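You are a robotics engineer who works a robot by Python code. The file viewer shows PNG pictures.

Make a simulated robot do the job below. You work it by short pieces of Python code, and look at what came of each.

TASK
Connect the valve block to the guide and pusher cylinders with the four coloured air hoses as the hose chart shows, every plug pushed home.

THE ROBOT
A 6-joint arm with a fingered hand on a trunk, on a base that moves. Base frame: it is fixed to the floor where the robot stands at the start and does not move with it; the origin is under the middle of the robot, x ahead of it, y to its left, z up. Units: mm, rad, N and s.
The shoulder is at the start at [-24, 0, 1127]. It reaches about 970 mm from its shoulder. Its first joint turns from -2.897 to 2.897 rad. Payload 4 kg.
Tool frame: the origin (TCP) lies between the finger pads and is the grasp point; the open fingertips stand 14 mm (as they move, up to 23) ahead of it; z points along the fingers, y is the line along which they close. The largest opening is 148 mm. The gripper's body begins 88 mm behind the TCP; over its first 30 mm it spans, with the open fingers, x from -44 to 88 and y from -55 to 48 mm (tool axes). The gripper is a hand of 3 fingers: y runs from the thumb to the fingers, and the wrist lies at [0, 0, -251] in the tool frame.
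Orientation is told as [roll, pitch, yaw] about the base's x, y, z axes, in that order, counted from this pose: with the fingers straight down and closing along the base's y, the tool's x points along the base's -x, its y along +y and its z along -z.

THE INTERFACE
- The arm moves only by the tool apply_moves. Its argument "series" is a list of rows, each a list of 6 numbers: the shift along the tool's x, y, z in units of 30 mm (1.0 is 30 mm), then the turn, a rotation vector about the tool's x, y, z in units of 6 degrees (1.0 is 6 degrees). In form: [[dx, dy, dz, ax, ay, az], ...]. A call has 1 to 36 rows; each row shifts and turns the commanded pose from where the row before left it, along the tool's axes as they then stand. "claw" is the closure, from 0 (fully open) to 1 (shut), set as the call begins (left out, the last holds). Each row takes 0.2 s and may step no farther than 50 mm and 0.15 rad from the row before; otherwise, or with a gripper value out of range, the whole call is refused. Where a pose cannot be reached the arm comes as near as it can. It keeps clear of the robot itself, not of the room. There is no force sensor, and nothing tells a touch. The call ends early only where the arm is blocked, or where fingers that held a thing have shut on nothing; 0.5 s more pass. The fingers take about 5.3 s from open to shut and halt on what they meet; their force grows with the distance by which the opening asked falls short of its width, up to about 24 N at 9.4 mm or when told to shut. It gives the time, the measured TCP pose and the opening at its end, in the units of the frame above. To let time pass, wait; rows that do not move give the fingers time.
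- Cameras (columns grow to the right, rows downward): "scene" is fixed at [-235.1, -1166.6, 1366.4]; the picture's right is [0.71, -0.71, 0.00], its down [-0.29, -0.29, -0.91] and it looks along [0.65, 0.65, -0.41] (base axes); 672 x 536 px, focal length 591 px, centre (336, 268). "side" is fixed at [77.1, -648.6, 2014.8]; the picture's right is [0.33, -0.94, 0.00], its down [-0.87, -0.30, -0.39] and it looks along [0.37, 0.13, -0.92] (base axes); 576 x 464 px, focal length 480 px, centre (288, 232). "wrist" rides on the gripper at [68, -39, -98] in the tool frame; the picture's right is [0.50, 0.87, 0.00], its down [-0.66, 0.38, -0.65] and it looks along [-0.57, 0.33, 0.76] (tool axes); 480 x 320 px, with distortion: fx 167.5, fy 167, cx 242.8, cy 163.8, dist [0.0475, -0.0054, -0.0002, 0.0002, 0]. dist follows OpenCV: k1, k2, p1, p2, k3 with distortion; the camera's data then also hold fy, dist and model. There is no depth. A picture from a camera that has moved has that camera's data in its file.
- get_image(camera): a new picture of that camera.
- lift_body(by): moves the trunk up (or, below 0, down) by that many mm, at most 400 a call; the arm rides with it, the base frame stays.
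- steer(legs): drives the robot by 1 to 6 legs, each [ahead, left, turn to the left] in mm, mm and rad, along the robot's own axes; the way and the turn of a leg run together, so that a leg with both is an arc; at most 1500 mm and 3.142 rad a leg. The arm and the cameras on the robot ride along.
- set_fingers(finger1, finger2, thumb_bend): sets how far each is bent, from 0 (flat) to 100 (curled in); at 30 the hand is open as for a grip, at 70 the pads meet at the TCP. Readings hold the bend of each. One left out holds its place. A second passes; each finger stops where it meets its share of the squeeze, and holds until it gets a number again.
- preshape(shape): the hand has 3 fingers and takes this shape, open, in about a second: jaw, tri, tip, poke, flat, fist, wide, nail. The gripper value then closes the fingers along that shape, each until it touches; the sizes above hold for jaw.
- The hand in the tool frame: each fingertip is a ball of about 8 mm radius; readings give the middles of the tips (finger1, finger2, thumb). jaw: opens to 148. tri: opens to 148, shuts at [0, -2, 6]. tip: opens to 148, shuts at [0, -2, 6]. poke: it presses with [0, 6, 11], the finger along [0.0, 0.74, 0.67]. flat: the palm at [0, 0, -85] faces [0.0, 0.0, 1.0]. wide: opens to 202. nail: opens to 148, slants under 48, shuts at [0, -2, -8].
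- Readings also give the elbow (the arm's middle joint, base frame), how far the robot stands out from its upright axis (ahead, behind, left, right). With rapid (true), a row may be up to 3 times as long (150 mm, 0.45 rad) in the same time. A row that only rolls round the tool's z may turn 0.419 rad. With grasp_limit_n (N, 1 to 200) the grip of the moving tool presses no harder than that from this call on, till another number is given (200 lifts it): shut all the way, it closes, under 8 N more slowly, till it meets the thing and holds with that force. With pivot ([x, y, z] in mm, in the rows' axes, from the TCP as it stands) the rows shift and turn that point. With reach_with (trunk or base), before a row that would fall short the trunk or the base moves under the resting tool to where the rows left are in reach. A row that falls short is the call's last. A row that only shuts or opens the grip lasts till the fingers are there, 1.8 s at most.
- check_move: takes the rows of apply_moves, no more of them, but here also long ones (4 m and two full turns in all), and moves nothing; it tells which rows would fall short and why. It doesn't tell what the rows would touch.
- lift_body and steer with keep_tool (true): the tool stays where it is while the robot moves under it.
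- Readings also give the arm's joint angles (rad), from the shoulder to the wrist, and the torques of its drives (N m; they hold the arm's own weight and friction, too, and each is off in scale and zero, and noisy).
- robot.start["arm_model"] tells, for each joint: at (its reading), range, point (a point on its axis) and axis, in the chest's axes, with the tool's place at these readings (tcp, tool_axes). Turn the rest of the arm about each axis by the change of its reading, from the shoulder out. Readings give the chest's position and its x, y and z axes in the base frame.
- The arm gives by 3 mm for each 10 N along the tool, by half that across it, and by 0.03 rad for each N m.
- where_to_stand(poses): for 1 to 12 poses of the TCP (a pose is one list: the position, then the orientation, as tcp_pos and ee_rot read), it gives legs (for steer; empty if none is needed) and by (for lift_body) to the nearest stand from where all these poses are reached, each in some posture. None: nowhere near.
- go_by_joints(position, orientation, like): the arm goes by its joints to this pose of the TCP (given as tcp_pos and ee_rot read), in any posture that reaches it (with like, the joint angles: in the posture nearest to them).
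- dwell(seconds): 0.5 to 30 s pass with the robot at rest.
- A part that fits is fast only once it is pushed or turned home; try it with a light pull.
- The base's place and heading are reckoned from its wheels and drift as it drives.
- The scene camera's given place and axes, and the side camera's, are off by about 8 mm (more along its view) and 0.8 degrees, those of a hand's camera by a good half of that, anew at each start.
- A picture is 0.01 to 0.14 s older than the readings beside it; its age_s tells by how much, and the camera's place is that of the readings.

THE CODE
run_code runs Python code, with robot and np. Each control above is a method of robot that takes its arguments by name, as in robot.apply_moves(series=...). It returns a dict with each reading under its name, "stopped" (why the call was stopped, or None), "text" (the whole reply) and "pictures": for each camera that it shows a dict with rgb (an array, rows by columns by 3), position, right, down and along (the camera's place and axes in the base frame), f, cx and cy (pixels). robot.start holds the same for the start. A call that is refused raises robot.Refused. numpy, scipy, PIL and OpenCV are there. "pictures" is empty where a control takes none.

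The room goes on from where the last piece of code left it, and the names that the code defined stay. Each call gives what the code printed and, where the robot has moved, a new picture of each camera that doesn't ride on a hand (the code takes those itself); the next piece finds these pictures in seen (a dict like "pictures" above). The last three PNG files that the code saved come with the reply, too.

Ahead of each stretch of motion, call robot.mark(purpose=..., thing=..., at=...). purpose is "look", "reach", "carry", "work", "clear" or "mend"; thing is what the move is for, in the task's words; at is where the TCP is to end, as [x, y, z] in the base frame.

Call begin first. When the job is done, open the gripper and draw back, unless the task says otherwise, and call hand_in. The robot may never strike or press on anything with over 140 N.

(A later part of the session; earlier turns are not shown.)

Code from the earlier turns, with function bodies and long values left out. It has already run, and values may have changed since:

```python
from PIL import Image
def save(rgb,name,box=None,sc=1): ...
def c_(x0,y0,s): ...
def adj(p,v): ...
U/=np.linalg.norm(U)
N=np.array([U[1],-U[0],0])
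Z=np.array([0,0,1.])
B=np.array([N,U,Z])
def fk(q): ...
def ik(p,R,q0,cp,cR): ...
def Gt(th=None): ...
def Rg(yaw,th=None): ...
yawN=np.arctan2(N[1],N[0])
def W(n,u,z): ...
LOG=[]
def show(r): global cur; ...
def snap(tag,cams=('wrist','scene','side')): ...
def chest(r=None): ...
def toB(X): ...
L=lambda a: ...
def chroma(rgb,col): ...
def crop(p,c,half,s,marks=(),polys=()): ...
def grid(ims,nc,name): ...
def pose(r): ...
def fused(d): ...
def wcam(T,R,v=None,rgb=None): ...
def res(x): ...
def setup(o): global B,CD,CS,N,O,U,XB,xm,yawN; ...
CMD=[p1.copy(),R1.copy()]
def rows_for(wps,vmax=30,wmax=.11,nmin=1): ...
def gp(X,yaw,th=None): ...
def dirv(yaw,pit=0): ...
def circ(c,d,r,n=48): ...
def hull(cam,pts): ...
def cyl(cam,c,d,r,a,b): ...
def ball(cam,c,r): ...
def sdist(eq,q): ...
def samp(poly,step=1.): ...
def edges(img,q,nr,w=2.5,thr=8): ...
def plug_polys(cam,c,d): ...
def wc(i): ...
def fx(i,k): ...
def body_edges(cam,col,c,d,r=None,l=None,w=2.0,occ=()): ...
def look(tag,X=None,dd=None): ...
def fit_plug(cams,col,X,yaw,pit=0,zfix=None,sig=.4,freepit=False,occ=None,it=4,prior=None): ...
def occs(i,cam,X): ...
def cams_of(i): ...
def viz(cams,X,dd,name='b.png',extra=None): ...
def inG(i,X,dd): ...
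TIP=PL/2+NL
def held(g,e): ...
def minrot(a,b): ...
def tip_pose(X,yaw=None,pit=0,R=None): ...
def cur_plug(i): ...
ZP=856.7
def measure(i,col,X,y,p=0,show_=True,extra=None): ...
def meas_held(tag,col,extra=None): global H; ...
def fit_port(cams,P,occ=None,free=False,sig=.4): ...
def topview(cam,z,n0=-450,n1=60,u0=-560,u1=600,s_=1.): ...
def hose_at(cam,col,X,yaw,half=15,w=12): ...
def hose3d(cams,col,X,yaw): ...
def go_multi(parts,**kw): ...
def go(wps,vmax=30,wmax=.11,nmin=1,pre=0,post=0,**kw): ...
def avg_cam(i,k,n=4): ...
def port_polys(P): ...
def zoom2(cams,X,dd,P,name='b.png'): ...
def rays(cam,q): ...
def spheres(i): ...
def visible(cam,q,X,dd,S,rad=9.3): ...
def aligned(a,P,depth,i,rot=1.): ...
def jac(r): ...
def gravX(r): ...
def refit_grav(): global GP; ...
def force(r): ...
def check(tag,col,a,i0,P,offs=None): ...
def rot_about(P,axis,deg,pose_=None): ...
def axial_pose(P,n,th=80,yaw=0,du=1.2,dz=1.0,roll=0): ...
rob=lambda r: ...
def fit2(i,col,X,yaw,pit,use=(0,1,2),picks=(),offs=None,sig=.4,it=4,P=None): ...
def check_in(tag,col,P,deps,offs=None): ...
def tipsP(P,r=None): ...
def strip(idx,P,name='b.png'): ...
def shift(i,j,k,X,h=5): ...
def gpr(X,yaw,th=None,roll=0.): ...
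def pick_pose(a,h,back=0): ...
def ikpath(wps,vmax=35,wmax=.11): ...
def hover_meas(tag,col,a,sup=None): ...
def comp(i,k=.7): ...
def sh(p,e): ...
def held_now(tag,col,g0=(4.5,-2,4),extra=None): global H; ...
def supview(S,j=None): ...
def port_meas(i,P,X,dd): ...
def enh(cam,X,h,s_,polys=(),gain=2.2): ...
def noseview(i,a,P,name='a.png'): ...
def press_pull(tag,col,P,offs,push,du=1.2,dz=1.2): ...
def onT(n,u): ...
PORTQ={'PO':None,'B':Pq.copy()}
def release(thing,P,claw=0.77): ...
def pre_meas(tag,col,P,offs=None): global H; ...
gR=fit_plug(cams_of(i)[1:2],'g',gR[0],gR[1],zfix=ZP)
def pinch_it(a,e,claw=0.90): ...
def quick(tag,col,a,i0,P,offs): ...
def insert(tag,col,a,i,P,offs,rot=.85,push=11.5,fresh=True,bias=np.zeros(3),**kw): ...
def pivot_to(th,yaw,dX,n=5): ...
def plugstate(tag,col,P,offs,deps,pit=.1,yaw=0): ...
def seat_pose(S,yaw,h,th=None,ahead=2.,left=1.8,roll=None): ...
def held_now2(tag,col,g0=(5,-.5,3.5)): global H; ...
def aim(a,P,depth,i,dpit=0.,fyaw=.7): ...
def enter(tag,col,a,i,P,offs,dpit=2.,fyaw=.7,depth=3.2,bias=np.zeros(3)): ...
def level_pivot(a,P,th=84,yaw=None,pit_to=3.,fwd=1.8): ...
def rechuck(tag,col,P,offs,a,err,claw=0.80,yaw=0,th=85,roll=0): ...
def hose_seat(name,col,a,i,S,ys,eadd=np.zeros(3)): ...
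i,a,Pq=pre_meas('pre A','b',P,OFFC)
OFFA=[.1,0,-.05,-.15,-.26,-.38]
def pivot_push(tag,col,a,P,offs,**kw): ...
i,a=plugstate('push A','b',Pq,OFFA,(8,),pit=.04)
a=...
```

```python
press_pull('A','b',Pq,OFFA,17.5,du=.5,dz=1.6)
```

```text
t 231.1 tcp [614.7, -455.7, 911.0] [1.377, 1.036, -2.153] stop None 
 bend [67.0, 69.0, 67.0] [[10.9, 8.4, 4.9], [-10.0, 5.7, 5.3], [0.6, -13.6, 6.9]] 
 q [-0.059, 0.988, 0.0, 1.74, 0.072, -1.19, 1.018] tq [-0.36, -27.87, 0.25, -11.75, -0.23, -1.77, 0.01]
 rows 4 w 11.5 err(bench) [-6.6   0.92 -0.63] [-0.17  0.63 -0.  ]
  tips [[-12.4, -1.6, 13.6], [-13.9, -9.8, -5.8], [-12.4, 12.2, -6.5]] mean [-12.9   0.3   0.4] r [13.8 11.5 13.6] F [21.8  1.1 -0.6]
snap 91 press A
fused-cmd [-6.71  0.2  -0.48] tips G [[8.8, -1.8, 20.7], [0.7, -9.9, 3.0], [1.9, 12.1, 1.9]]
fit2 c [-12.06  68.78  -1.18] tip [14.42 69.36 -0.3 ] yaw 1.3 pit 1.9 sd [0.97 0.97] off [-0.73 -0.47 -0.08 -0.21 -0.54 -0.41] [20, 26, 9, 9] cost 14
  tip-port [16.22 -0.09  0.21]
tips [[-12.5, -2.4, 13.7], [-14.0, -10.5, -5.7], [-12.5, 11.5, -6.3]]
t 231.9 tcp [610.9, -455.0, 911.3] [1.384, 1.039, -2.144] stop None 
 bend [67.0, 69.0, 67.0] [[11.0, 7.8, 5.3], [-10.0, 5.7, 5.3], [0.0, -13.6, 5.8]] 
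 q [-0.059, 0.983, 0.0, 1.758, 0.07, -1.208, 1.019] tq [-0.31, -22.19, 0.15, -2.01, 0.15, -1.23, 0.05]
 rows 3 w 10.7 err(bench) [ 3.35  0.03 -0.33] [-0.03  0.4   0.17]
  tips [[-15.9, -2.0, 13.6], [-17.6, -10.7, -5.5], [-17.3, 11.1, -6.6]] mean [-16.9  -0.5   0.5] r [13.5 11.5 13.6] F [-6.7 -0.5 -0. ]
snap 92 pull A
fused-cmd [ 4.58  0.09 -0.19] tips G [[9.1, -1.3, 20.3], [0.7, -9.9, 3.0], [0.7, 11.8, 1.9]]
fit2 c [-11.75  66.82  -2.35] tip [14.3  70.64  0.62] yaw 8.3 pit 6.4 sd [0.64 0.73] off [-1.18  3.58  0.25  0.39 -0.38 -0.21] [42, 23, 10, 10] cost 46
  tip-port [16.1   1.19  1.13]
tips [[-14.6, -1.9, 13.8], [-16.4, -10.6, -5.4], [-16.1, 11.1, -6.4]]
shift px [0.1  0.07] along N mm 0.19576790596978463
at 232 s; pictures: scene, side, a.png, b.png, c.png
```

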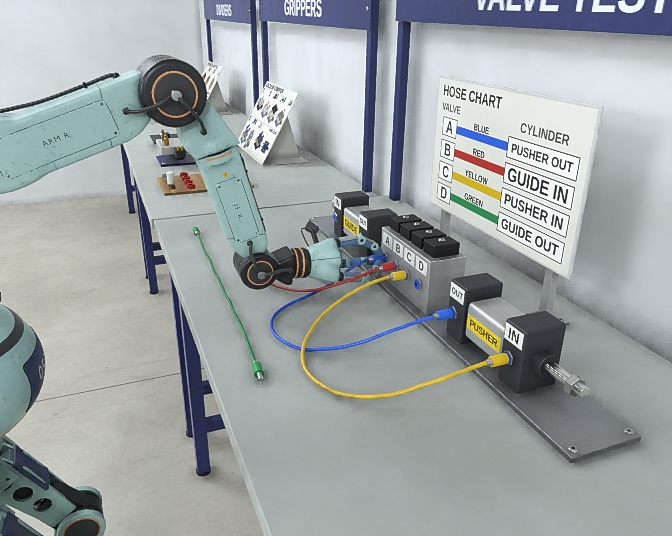

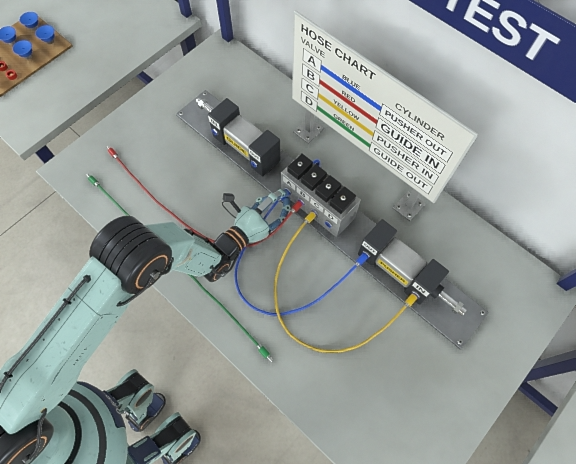

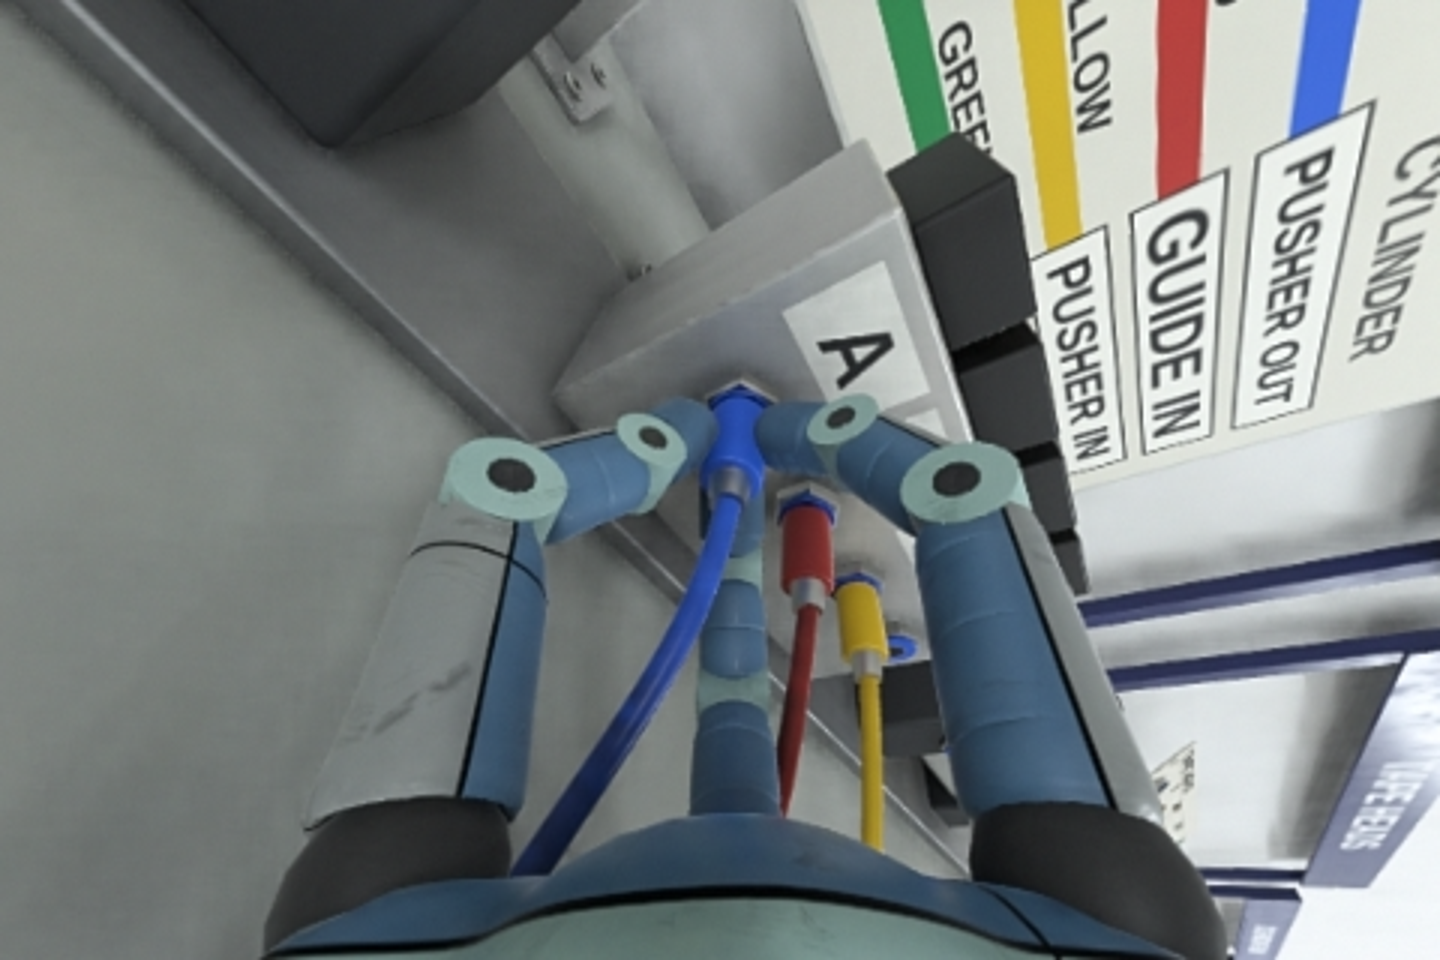

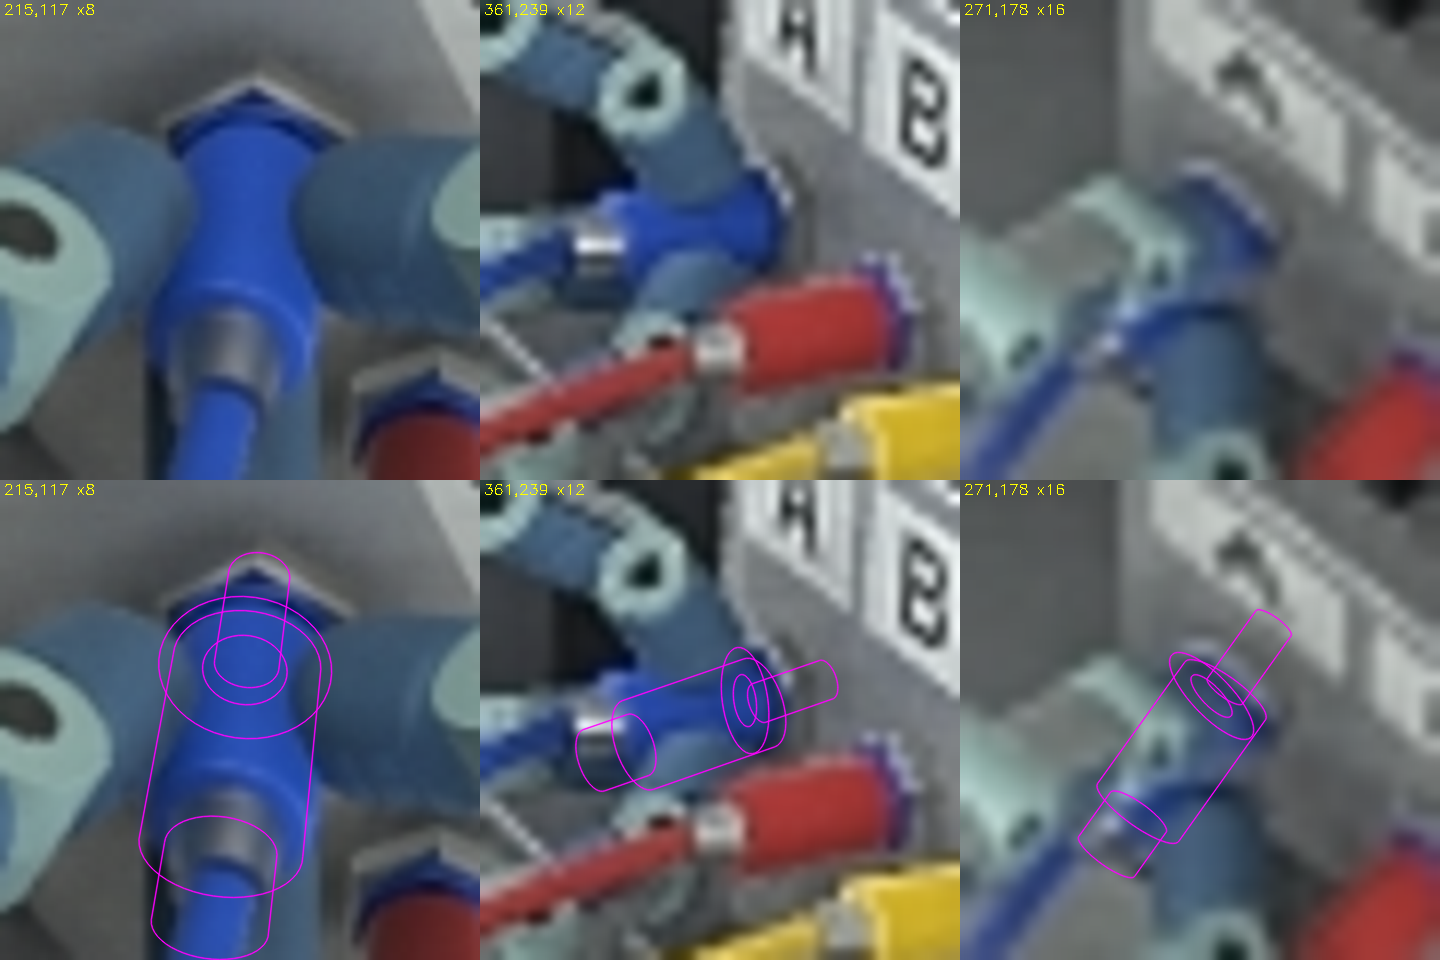

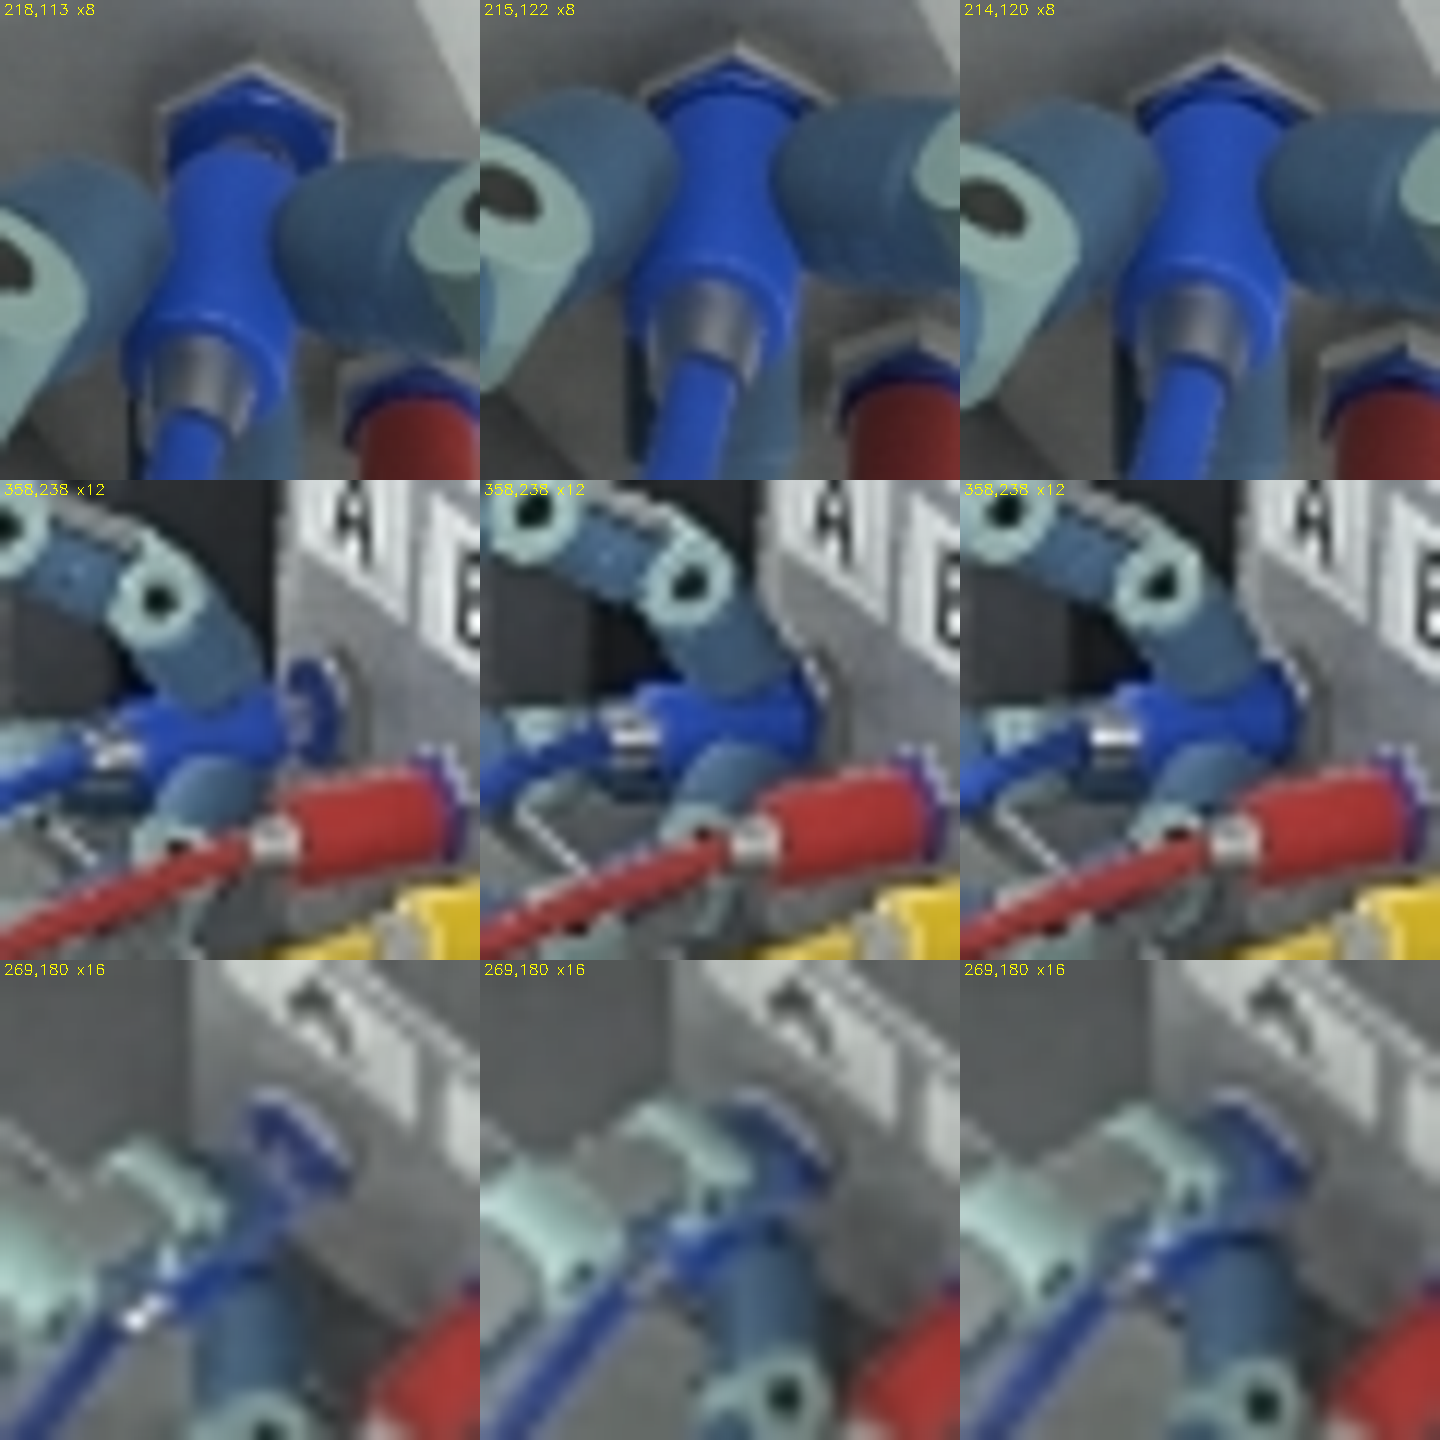

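```python
PORTQ['A']=Pq.copy()
release('blue hose plug in valve A',Pq,claw=0.80)
go([gpr(Pq-30*N+16*Z+2*U,yawN-np.radians(5),81),gpr(Pq-58*N+58*Z-3*U,yawN-np.radians(16),72)],vmax=25)
snap('clear A');i=len(LOG)-1;save(LOG[i]['wrist']['rgb'],'a.png',None,2);print(force(cur))
Image.fromarray(topview(fx(i,'side'),ZP,s_=1.25)).save('c.png')
gR=fit_plug(cams_of(i)[1:],'g',gR[0],gR[1],zfix=ZP)
for u,n,y in ((-140,-250,-112),(-160,-257,-102),(-180,-259,-92),(-200,-258,-83),(-220,-253,-73)):
    for c in cams_of(i)[1:]: hose_at(c,'y',onT(n,u),yawN+np.radians(y),half=9)
```

```text
t 233.0 tcp [614.0, -455.9, 913.2] [1.387, 1.039, -2.145] stop None 
 bend [62.0, 60.0, 61.0] [[20.2, 11.9, 4.8], [-22.8, 13.2, 6.5], [0.0, -24.1, 6.0]] 
 q [-0.059, 0.983, 0.0, 1.752, 0.07, -1.203, 1.019] tq [0.57, -22.32, 0.33, -4.26, 0.3, -1.17, 0.05]
 rows 3 w 34.1 err(bench) [2.55 0.46 1.57] [-0.05  0.32 -0.04]
  tips [[-12.2, -0.5, 25.6], [-14.0, -23.2, -11.0], [-14.3, 20.5, -9.9]] mean [-13.5  -1.    1.5] r [23.4 26.3 24.1] F [ 0.6 -1.1 -1.1]
t 234.5 tcp [577.2, -440.7, 979.2] [0.996, 0.966, -2.758] stop None 
 bend [62.0, 62.0, 61.0] [[20.2, 11.9, 4.8], [-20.7, 11.4, 5.7], [0.3, -23.6, 5.3]] 
 q [-0.201, 0.688, 0.0, 1.906, 0.614, -0.909, 0.771] tq [-0.46, -20.47, 0.34, -5.43, -0.08, -1.11, 0.02]
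 rows 5 w 30.9 err(bench) [1.87 0.95 0.44] [-0.11  0.04 -0.18]
snap 93 clear A
[ 1.33 -0.57 -0.93]
plug [ 237.17 -541.2   856.7 ] [-331.54 -160.72  -54.34] yaw -94.16166638928566 pit -1.8383409992035598e-05 off [-0.11  0.01  0.13 -0.12] [21, 17]
hose [-249.7  -140.12  -59.14] yaw -107.7 width 5.8
hose [-249.5  -140.2   -59.14] yaw -110.7 width 7.7
hose [-255.18 -160.39  -59.14] yaw -101.9 width 6.3
hose [-255.69 -160.28  -59.14] yaw -103.7 width 7.6
hose [-257.7  -180.05  -59.14] yaw -90.8 width 6.6
hose [-258.43 -180.02  -59.14] yaw -89.9 width 7.6
hose [-256.46 -199.81  -59.14] yaw -81.6 width 7.4
hose [-256.95 -199.87  -59.14] yaw -83.1 width 7.5
hose [-251.81 -219.64  -59.14] yaw -71.4 width 8.0
hose [-252.72 -219.91  -59.14] yaw -73.8 width 7.4
at 234 s; pictures: scene, side, a.png, c.png
```

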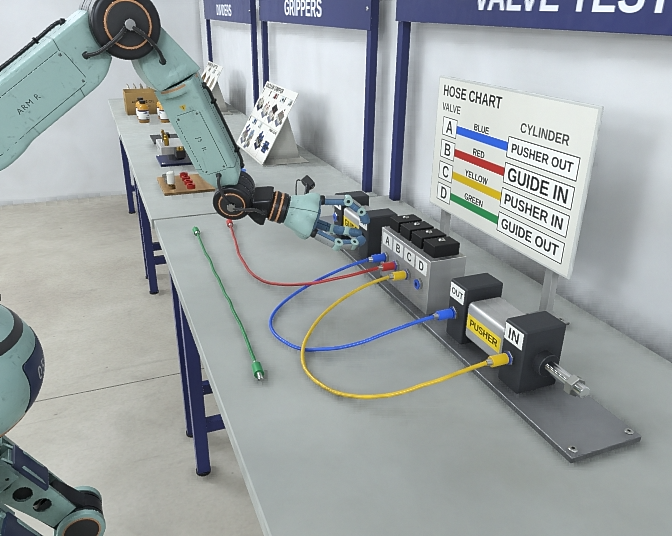

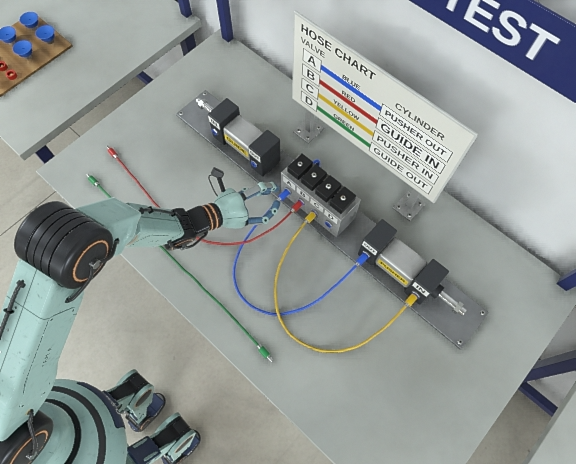

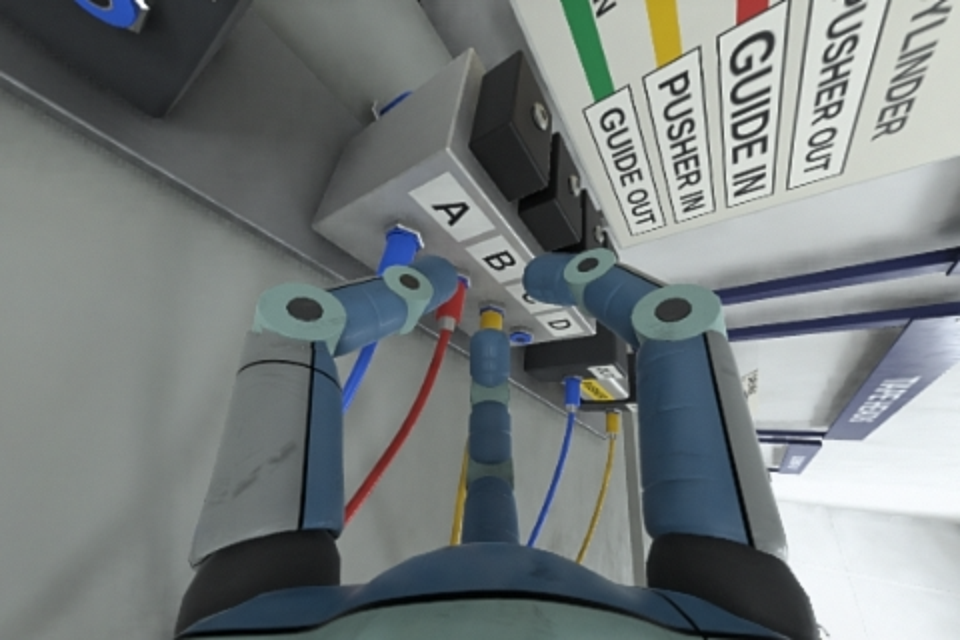

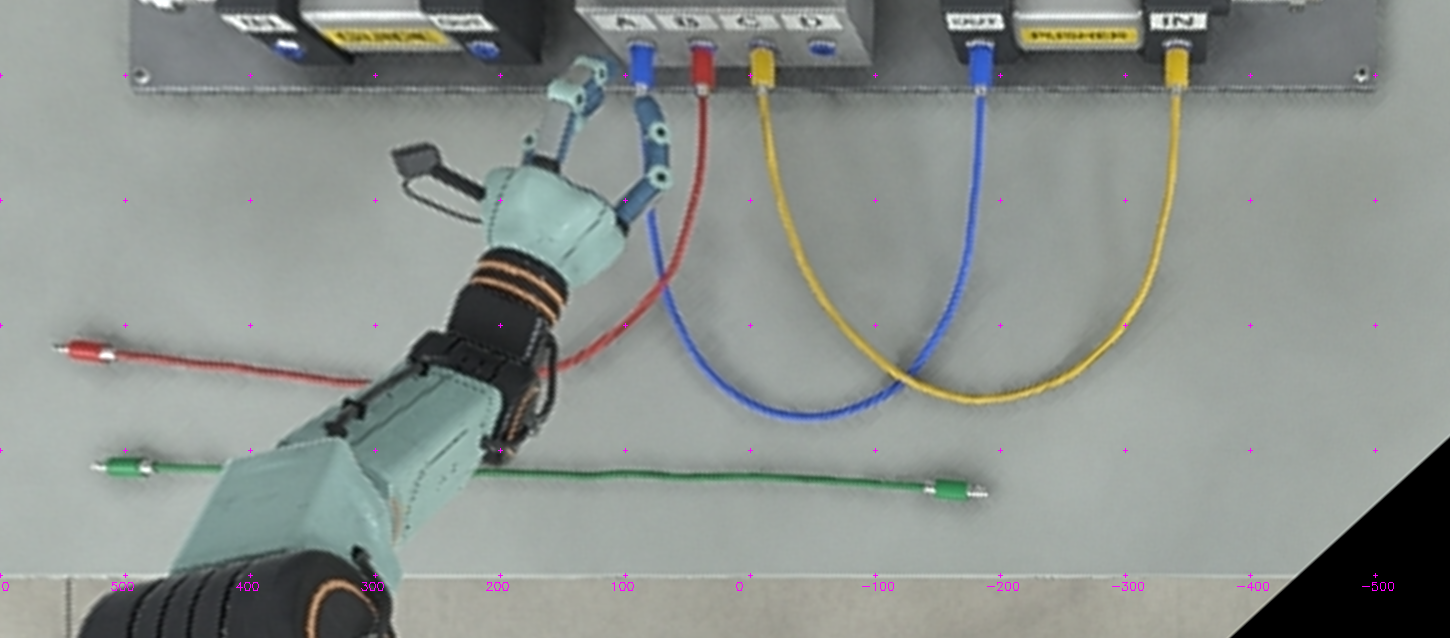

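```python
w2=gpr(W(-200,-50,55),yawN-np.radians(58),66);w3=pick_pose(gR,28,6)
ikpath([w2,w3])
robot.mark(purpose='reach',thing='green hose plug',at=L(pick_pose(gR,0.5)[0]))
go([w2,w3],vmax=36,wmax=.11,claw=0.775)
i,gR=hover_meas('over gR','g',gR)
for u,n,y in ((-195,-257,-84),(-205,-256,-80),(-215,-254,-75)):
    for c in cams_of(i): hose_at(c,'y',onT(n,u),yawN+np.radians(y),half=9)
```

```text
rows 16 err 0.0 min [-0.25  0.6   0.    1.93  0.66 -1.18  0.61] max [-0.08  0.77  0.    2.02  1.83 -0.92  0.82] step [0.03 0.03 0.   0.02 0.13 0.03 0.04]
t 238.2 tcp [243.2, -529.2, 895.5] [0.767, 0.923, 1.977] stop None 
 bend [61.0, 61.0, 61.0] [[21.6, 13.2, 6.3], [-21.7, 12.2, 5.5], [-0.1, -23.9, 5.6]] 
 q [-0.087, 0.768, 0.0, 1.997, 1.829, -1.183, 0.826] tq [0.33, -19.96, 0.17, -2.61, -0.29, -0.97, 0.08]
 rows 16 w 33.5 err(bench) [0.15 0.88 0.27] [-0.23 -0.05 -0.21]
snap 94 over gR
fused-cmd [-0.43  1.02  0.37]
plug [ 235.8  -541.7   856.72] [-332.6  -161.73  -54.32] yaw -93.98460303883236 pit 0.0009982951242227668 off [-0.47 -0.16 -0.63  0.17 -0.08  0.07] [30, 21, 9]
hose [-258.97 -195.21  -59.14] yaw -83.7 width 5.7
hose [-257.02 -195.    -59.14] yaw -83.9 width 6.8
hose [-257.49 -195.05  -59.14] yaw -84.2 width 7.7
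hose [-257.58 -205.28  -59.14] yaw -80.4 width 5.7
hose [-255.57 -204.92  -59.14] yaw -79.3 width 7.2
hose [-256.21 -205.04  -59.14] yaw -80.9 width 7.5
hose [-255.49 -215.4   -59.14] yaw -76.5 width 5.7
hose [-253.3  -214.81  -59.14] yaw -74.5 width 7.7
hose [-254.07 -215.02  -59.14] yaw -74.9 width 7.4
at 238 s; pictures: scene, side, b.png, a.png
```

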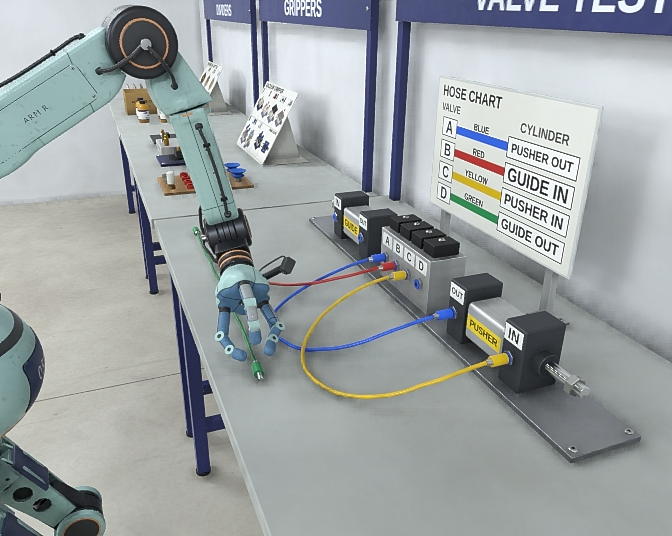

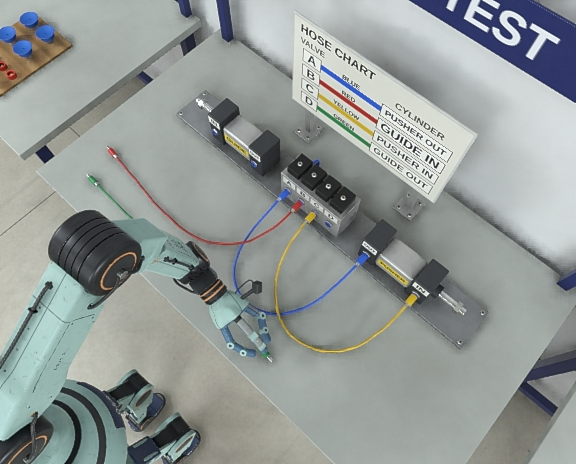

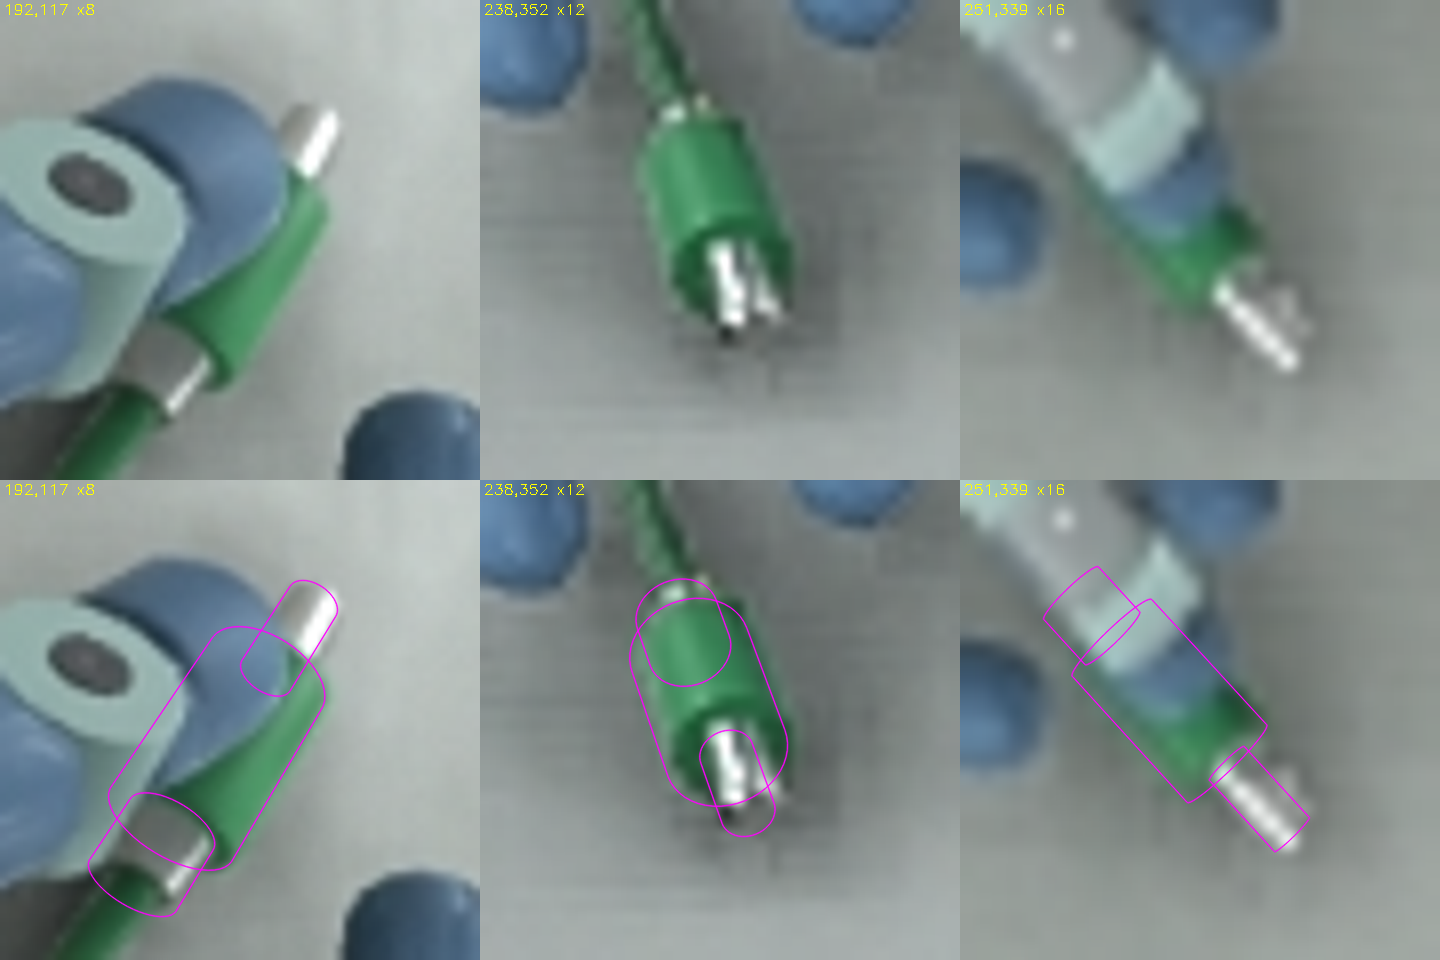

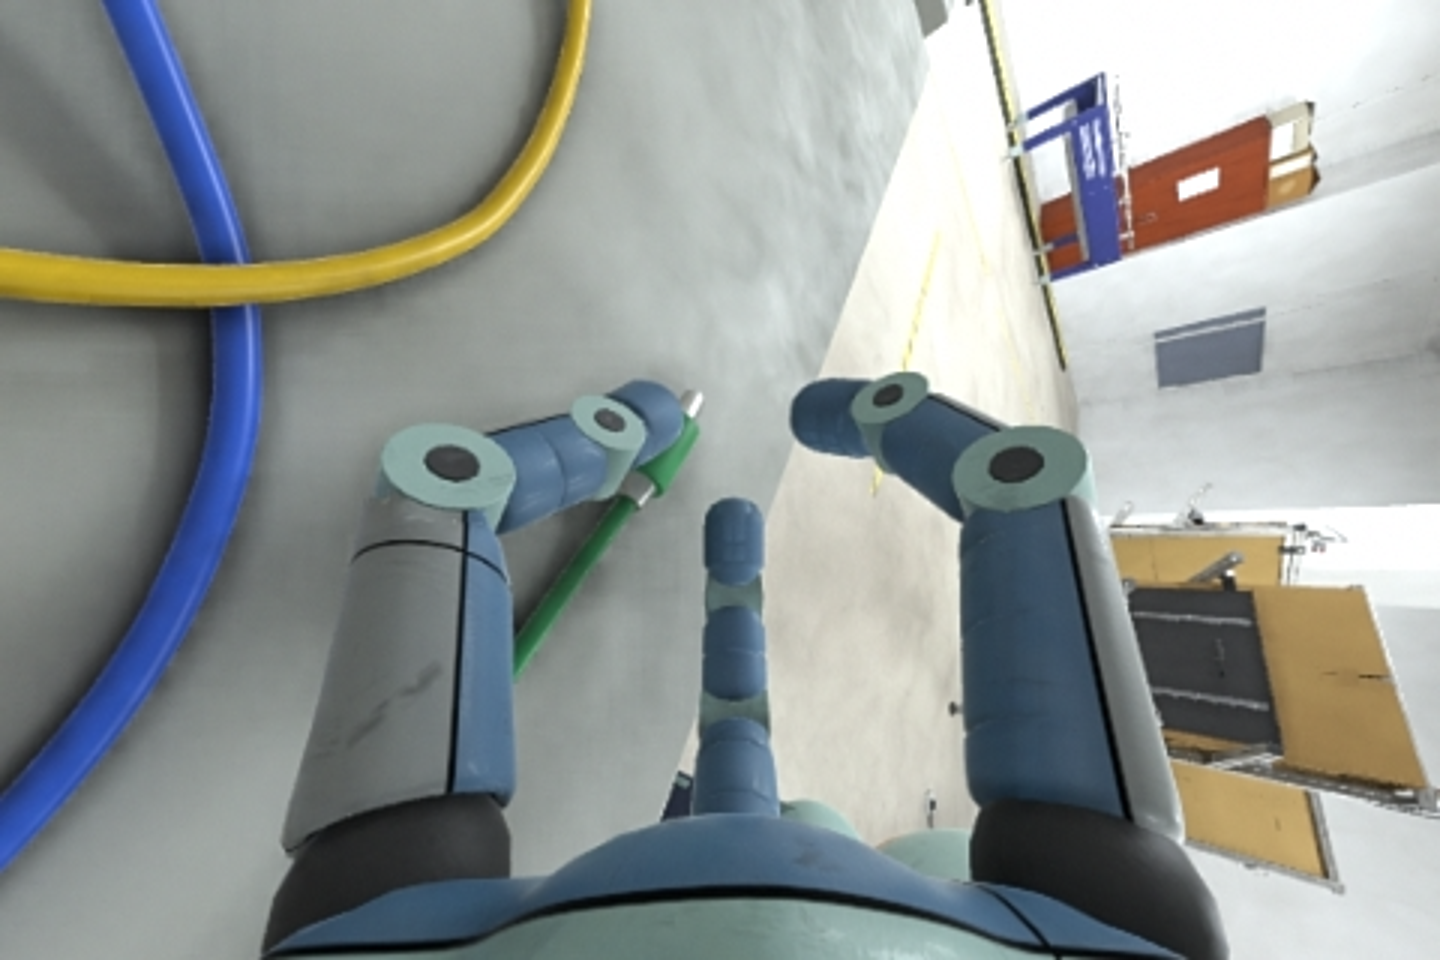

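```python
import inspect
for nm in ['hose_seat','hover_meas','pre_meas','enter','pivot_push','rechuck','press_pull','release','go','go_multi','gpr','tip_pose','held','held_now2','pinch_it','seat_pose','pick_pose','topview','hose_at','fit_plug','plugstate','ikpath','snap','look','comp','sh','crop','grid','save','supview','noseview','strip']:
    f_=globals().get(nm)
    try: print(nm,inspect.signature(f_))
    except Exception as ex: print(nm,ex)
print(i,gR, toB(CMD[0]))
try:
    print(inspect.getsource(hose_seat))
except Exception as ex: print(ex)
tv=topview(fx(94,'side'),ZP,s_=1.25)
print(type(tv))
```

```text
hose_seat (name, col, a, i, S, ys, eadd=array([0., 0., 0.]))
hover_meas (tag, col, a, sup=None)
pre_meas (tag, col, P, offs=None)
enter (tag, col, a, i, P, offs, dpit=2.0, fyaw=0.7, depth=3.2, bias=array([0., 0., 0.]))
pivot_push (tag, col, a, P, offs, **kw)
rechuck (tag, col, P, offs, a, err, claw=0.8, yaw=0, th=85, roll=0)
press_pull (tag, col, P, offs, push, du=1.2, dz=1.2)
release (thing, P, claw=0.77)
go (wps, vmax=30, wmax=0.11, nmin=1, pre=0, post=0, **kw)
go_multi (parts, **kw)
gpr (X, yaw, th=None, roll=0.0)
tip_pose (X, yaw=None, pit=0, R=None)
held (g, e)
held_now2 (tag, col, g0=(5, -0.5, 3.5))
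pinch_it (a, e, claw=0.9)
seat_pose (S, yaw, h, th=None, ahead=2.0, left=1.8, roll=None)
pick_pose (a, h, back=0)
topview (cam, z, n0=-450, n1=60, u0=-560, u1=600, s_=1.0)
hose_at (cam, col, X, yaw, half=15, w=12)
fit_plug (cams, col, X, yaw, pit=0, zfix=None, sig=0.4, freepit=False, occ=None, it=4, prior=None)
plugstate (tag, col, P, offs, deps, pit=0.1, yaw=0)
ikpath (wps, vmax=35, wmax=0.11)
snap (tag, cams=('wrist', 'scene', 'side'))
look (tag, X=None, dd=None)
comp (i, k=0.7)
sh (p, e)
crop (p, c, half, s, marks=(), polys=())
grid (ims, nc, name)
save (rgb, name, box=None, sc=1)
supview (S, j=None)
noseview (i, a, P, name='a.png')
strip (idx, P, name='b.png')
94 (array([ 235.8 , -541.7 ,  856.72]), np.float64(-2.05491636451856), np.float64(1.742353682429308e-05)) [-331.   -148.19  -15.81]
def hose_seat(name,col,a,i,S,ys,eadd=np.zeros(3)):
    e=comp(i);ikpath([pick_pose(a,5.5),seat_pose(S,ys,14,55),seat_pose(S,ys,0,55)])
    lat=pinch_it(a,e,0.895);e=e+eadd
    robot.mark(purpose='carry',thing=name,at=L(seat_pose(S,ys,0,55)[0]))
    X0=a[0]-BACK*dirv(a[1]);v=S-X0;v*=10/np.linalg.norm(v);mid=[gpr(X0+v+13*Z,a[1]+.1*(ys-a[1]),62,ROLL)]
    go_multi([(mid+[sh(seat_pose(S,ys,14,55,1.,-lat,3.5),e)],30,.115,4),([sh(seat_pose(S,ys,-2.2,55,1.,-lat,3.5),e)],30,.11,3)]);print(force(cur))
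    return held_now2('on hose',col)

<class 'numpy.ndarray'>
at 238 s; pictures: none, as the robot has not moved
```

```python
save(tv,'a.png')
save(fx(94,'wrist')['rgb'],'b.png',sc=2)
```

```text
at 238 s; pictures: a.png, b.png
```

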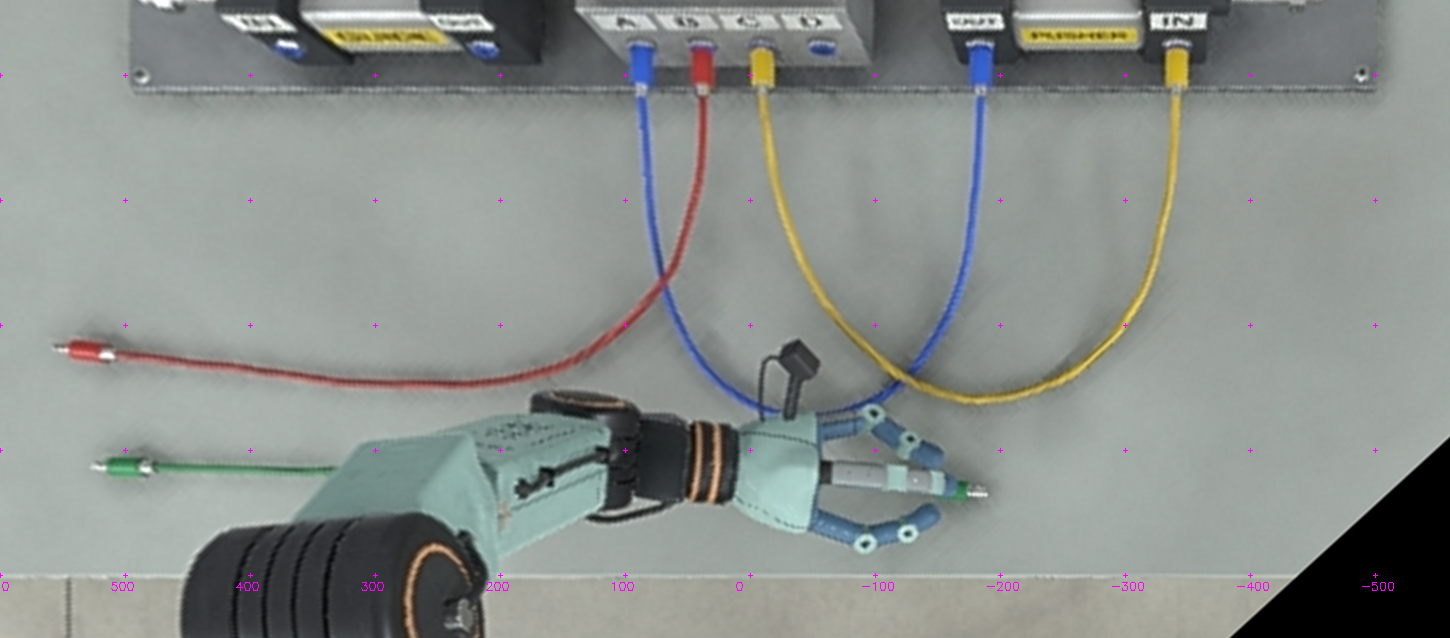

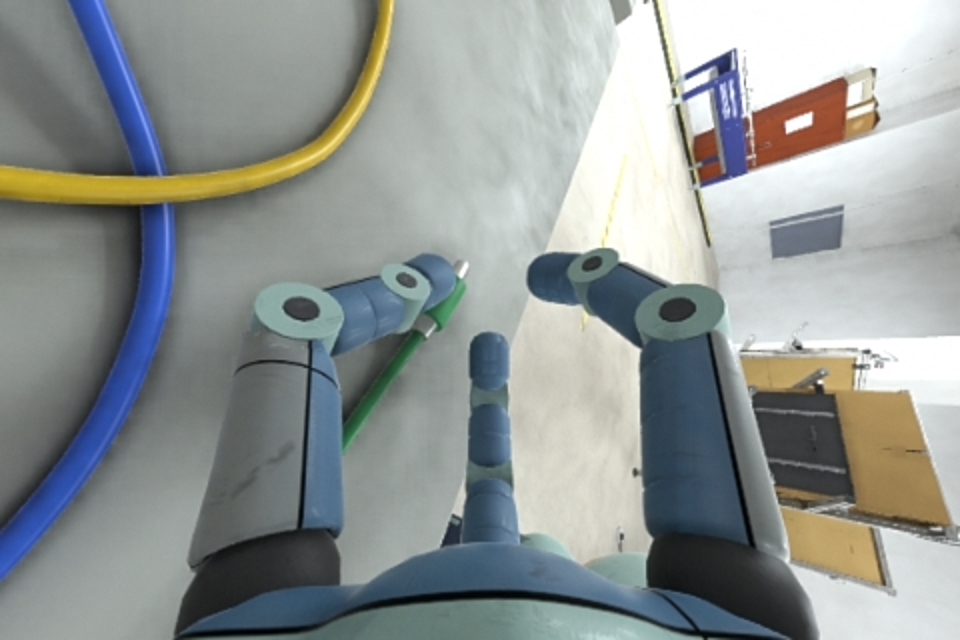

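```python
robot.mark(purpose='reach',thing='green hose plug',at=L(pick_pose(gR,0.4)[0]))
i,a=hose_seat('green hose plug','g',gR,i,onT(-257,-205),yawN-np.radians(51))
```

```text
rows 11 err 0.0 min [-0.08  0.66  0.    1.99  0.69 -1.17  0.85] max [ 0.22  0.81  0.    2.23  1.8  -0.85  1.04] step [0.05 0.04 0.   0.04 0.17 0.05 0.03]
t 239.3 tcp [239.6, -534.2, 873.6] [0.766, 0.921, 1.98] stop None 
 bend [61.0, 61.0, 61.0] [[21.6, 13.2, 6.3], [-19.9, 13.6, 6.0], [-0.1, -23.9, 5.6]] 
 q [-0.072, 0.824, 0.0, 1.979, 1.801, -1.169, 0.862] tq [0.25, -19.04, 0.19, -2.06, -0.07, -0.67, 0.12]
 rows 4 w 33.5 err(bench) [0.07 2.56 0.81] [-0.13  0.01 -0.17]
[-0.1  -0.19 -2.16]
t 240.7 tcp [239.4, -534.5, 867.9] [0.766, 0.921, 1.98] stop None 
 bend [69.0, 67.0, 65.0] [[11.1, 5.2, 4.3], [-11.9, 9.8, 5.1], [-0.4, -15.6, 4.8]] 
 q [-0.072, 0.838, 0.0, 1.972, 1.798, -1.166, 0.869] tq [0.1, -19.29, 0.18, -2.46, -0.18, -0.66, 0.13]
 rows 5 w 18.2 err(bench) [0.01 2.21 0.51] [-0.13  0.01 -0.17]
[ 0.47  0.07 -1.94]
tips G [[7.7, 1.0, 19.6], [0.7, -14.4, 3.4], [-0.8, 13.3, 1.1]] lat -1.3635263290251276
t 243.6 tcp [289.8, -611.3, 866.9] [0.561, 0.832, 2.577] stop None 
 bend [67.0, 66.0, 66.0] [[13.2, 6.7, 3.7], [-12.4, 9.1, 5.7], [0.2, -13.3, 5.6]] 
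 q [0.227, 0.705, 0.0, 2.217, 0.661, -0.873, 1.08] tq [0.38, -15.33, 0.24, -1.21, 0.16, 0.21, -0.02]
 rows 12 w 17.2 err(bench) [1.56 0.9  2.03] [-0.19 -0.03 -0.33]
[-0.25 -0.23 -5.86]
snap 95 on hose
fused-cmd [0.96 0.92 2.18] tips G [[8.3, 0.8, 22.2], [0.9, -14.1, 2.5], [0.7, 11.6, 2.3]]
plug [ 290.18 -617.5   862.8 ] [-252.28 -209.21  -48.24] yaw -57.06358883696794 pit -10.418984159744047 off [ 0.07 -0.02 -0.02  0.18 -0.15 -0.22] [20, 7, 3]
fit2 c [-255.25 -208.85  -46.13] tip [-239.18 -229.42  -50.73] yaw -52.0 pit -10.0 sd [4.37 9.9 ] off [ 0.    0.    0.    0.01  0.   -0.02] [0, 0, 5, 7] cost 0
in G [ 3.06 -2.99  9.27] yaw -1.4 pit -1.1 tip [29.54 -3.61  8.75]
tips along,left,up [[4.9, 3.2, 13.2], [-1.8, -10.7, -7.4], [-2.6, 14.9, -6.2]] z-ZP [20.4  1.2  2.5] 8.2
at 244 s; pictures: scene, side, a.png, b.png
```

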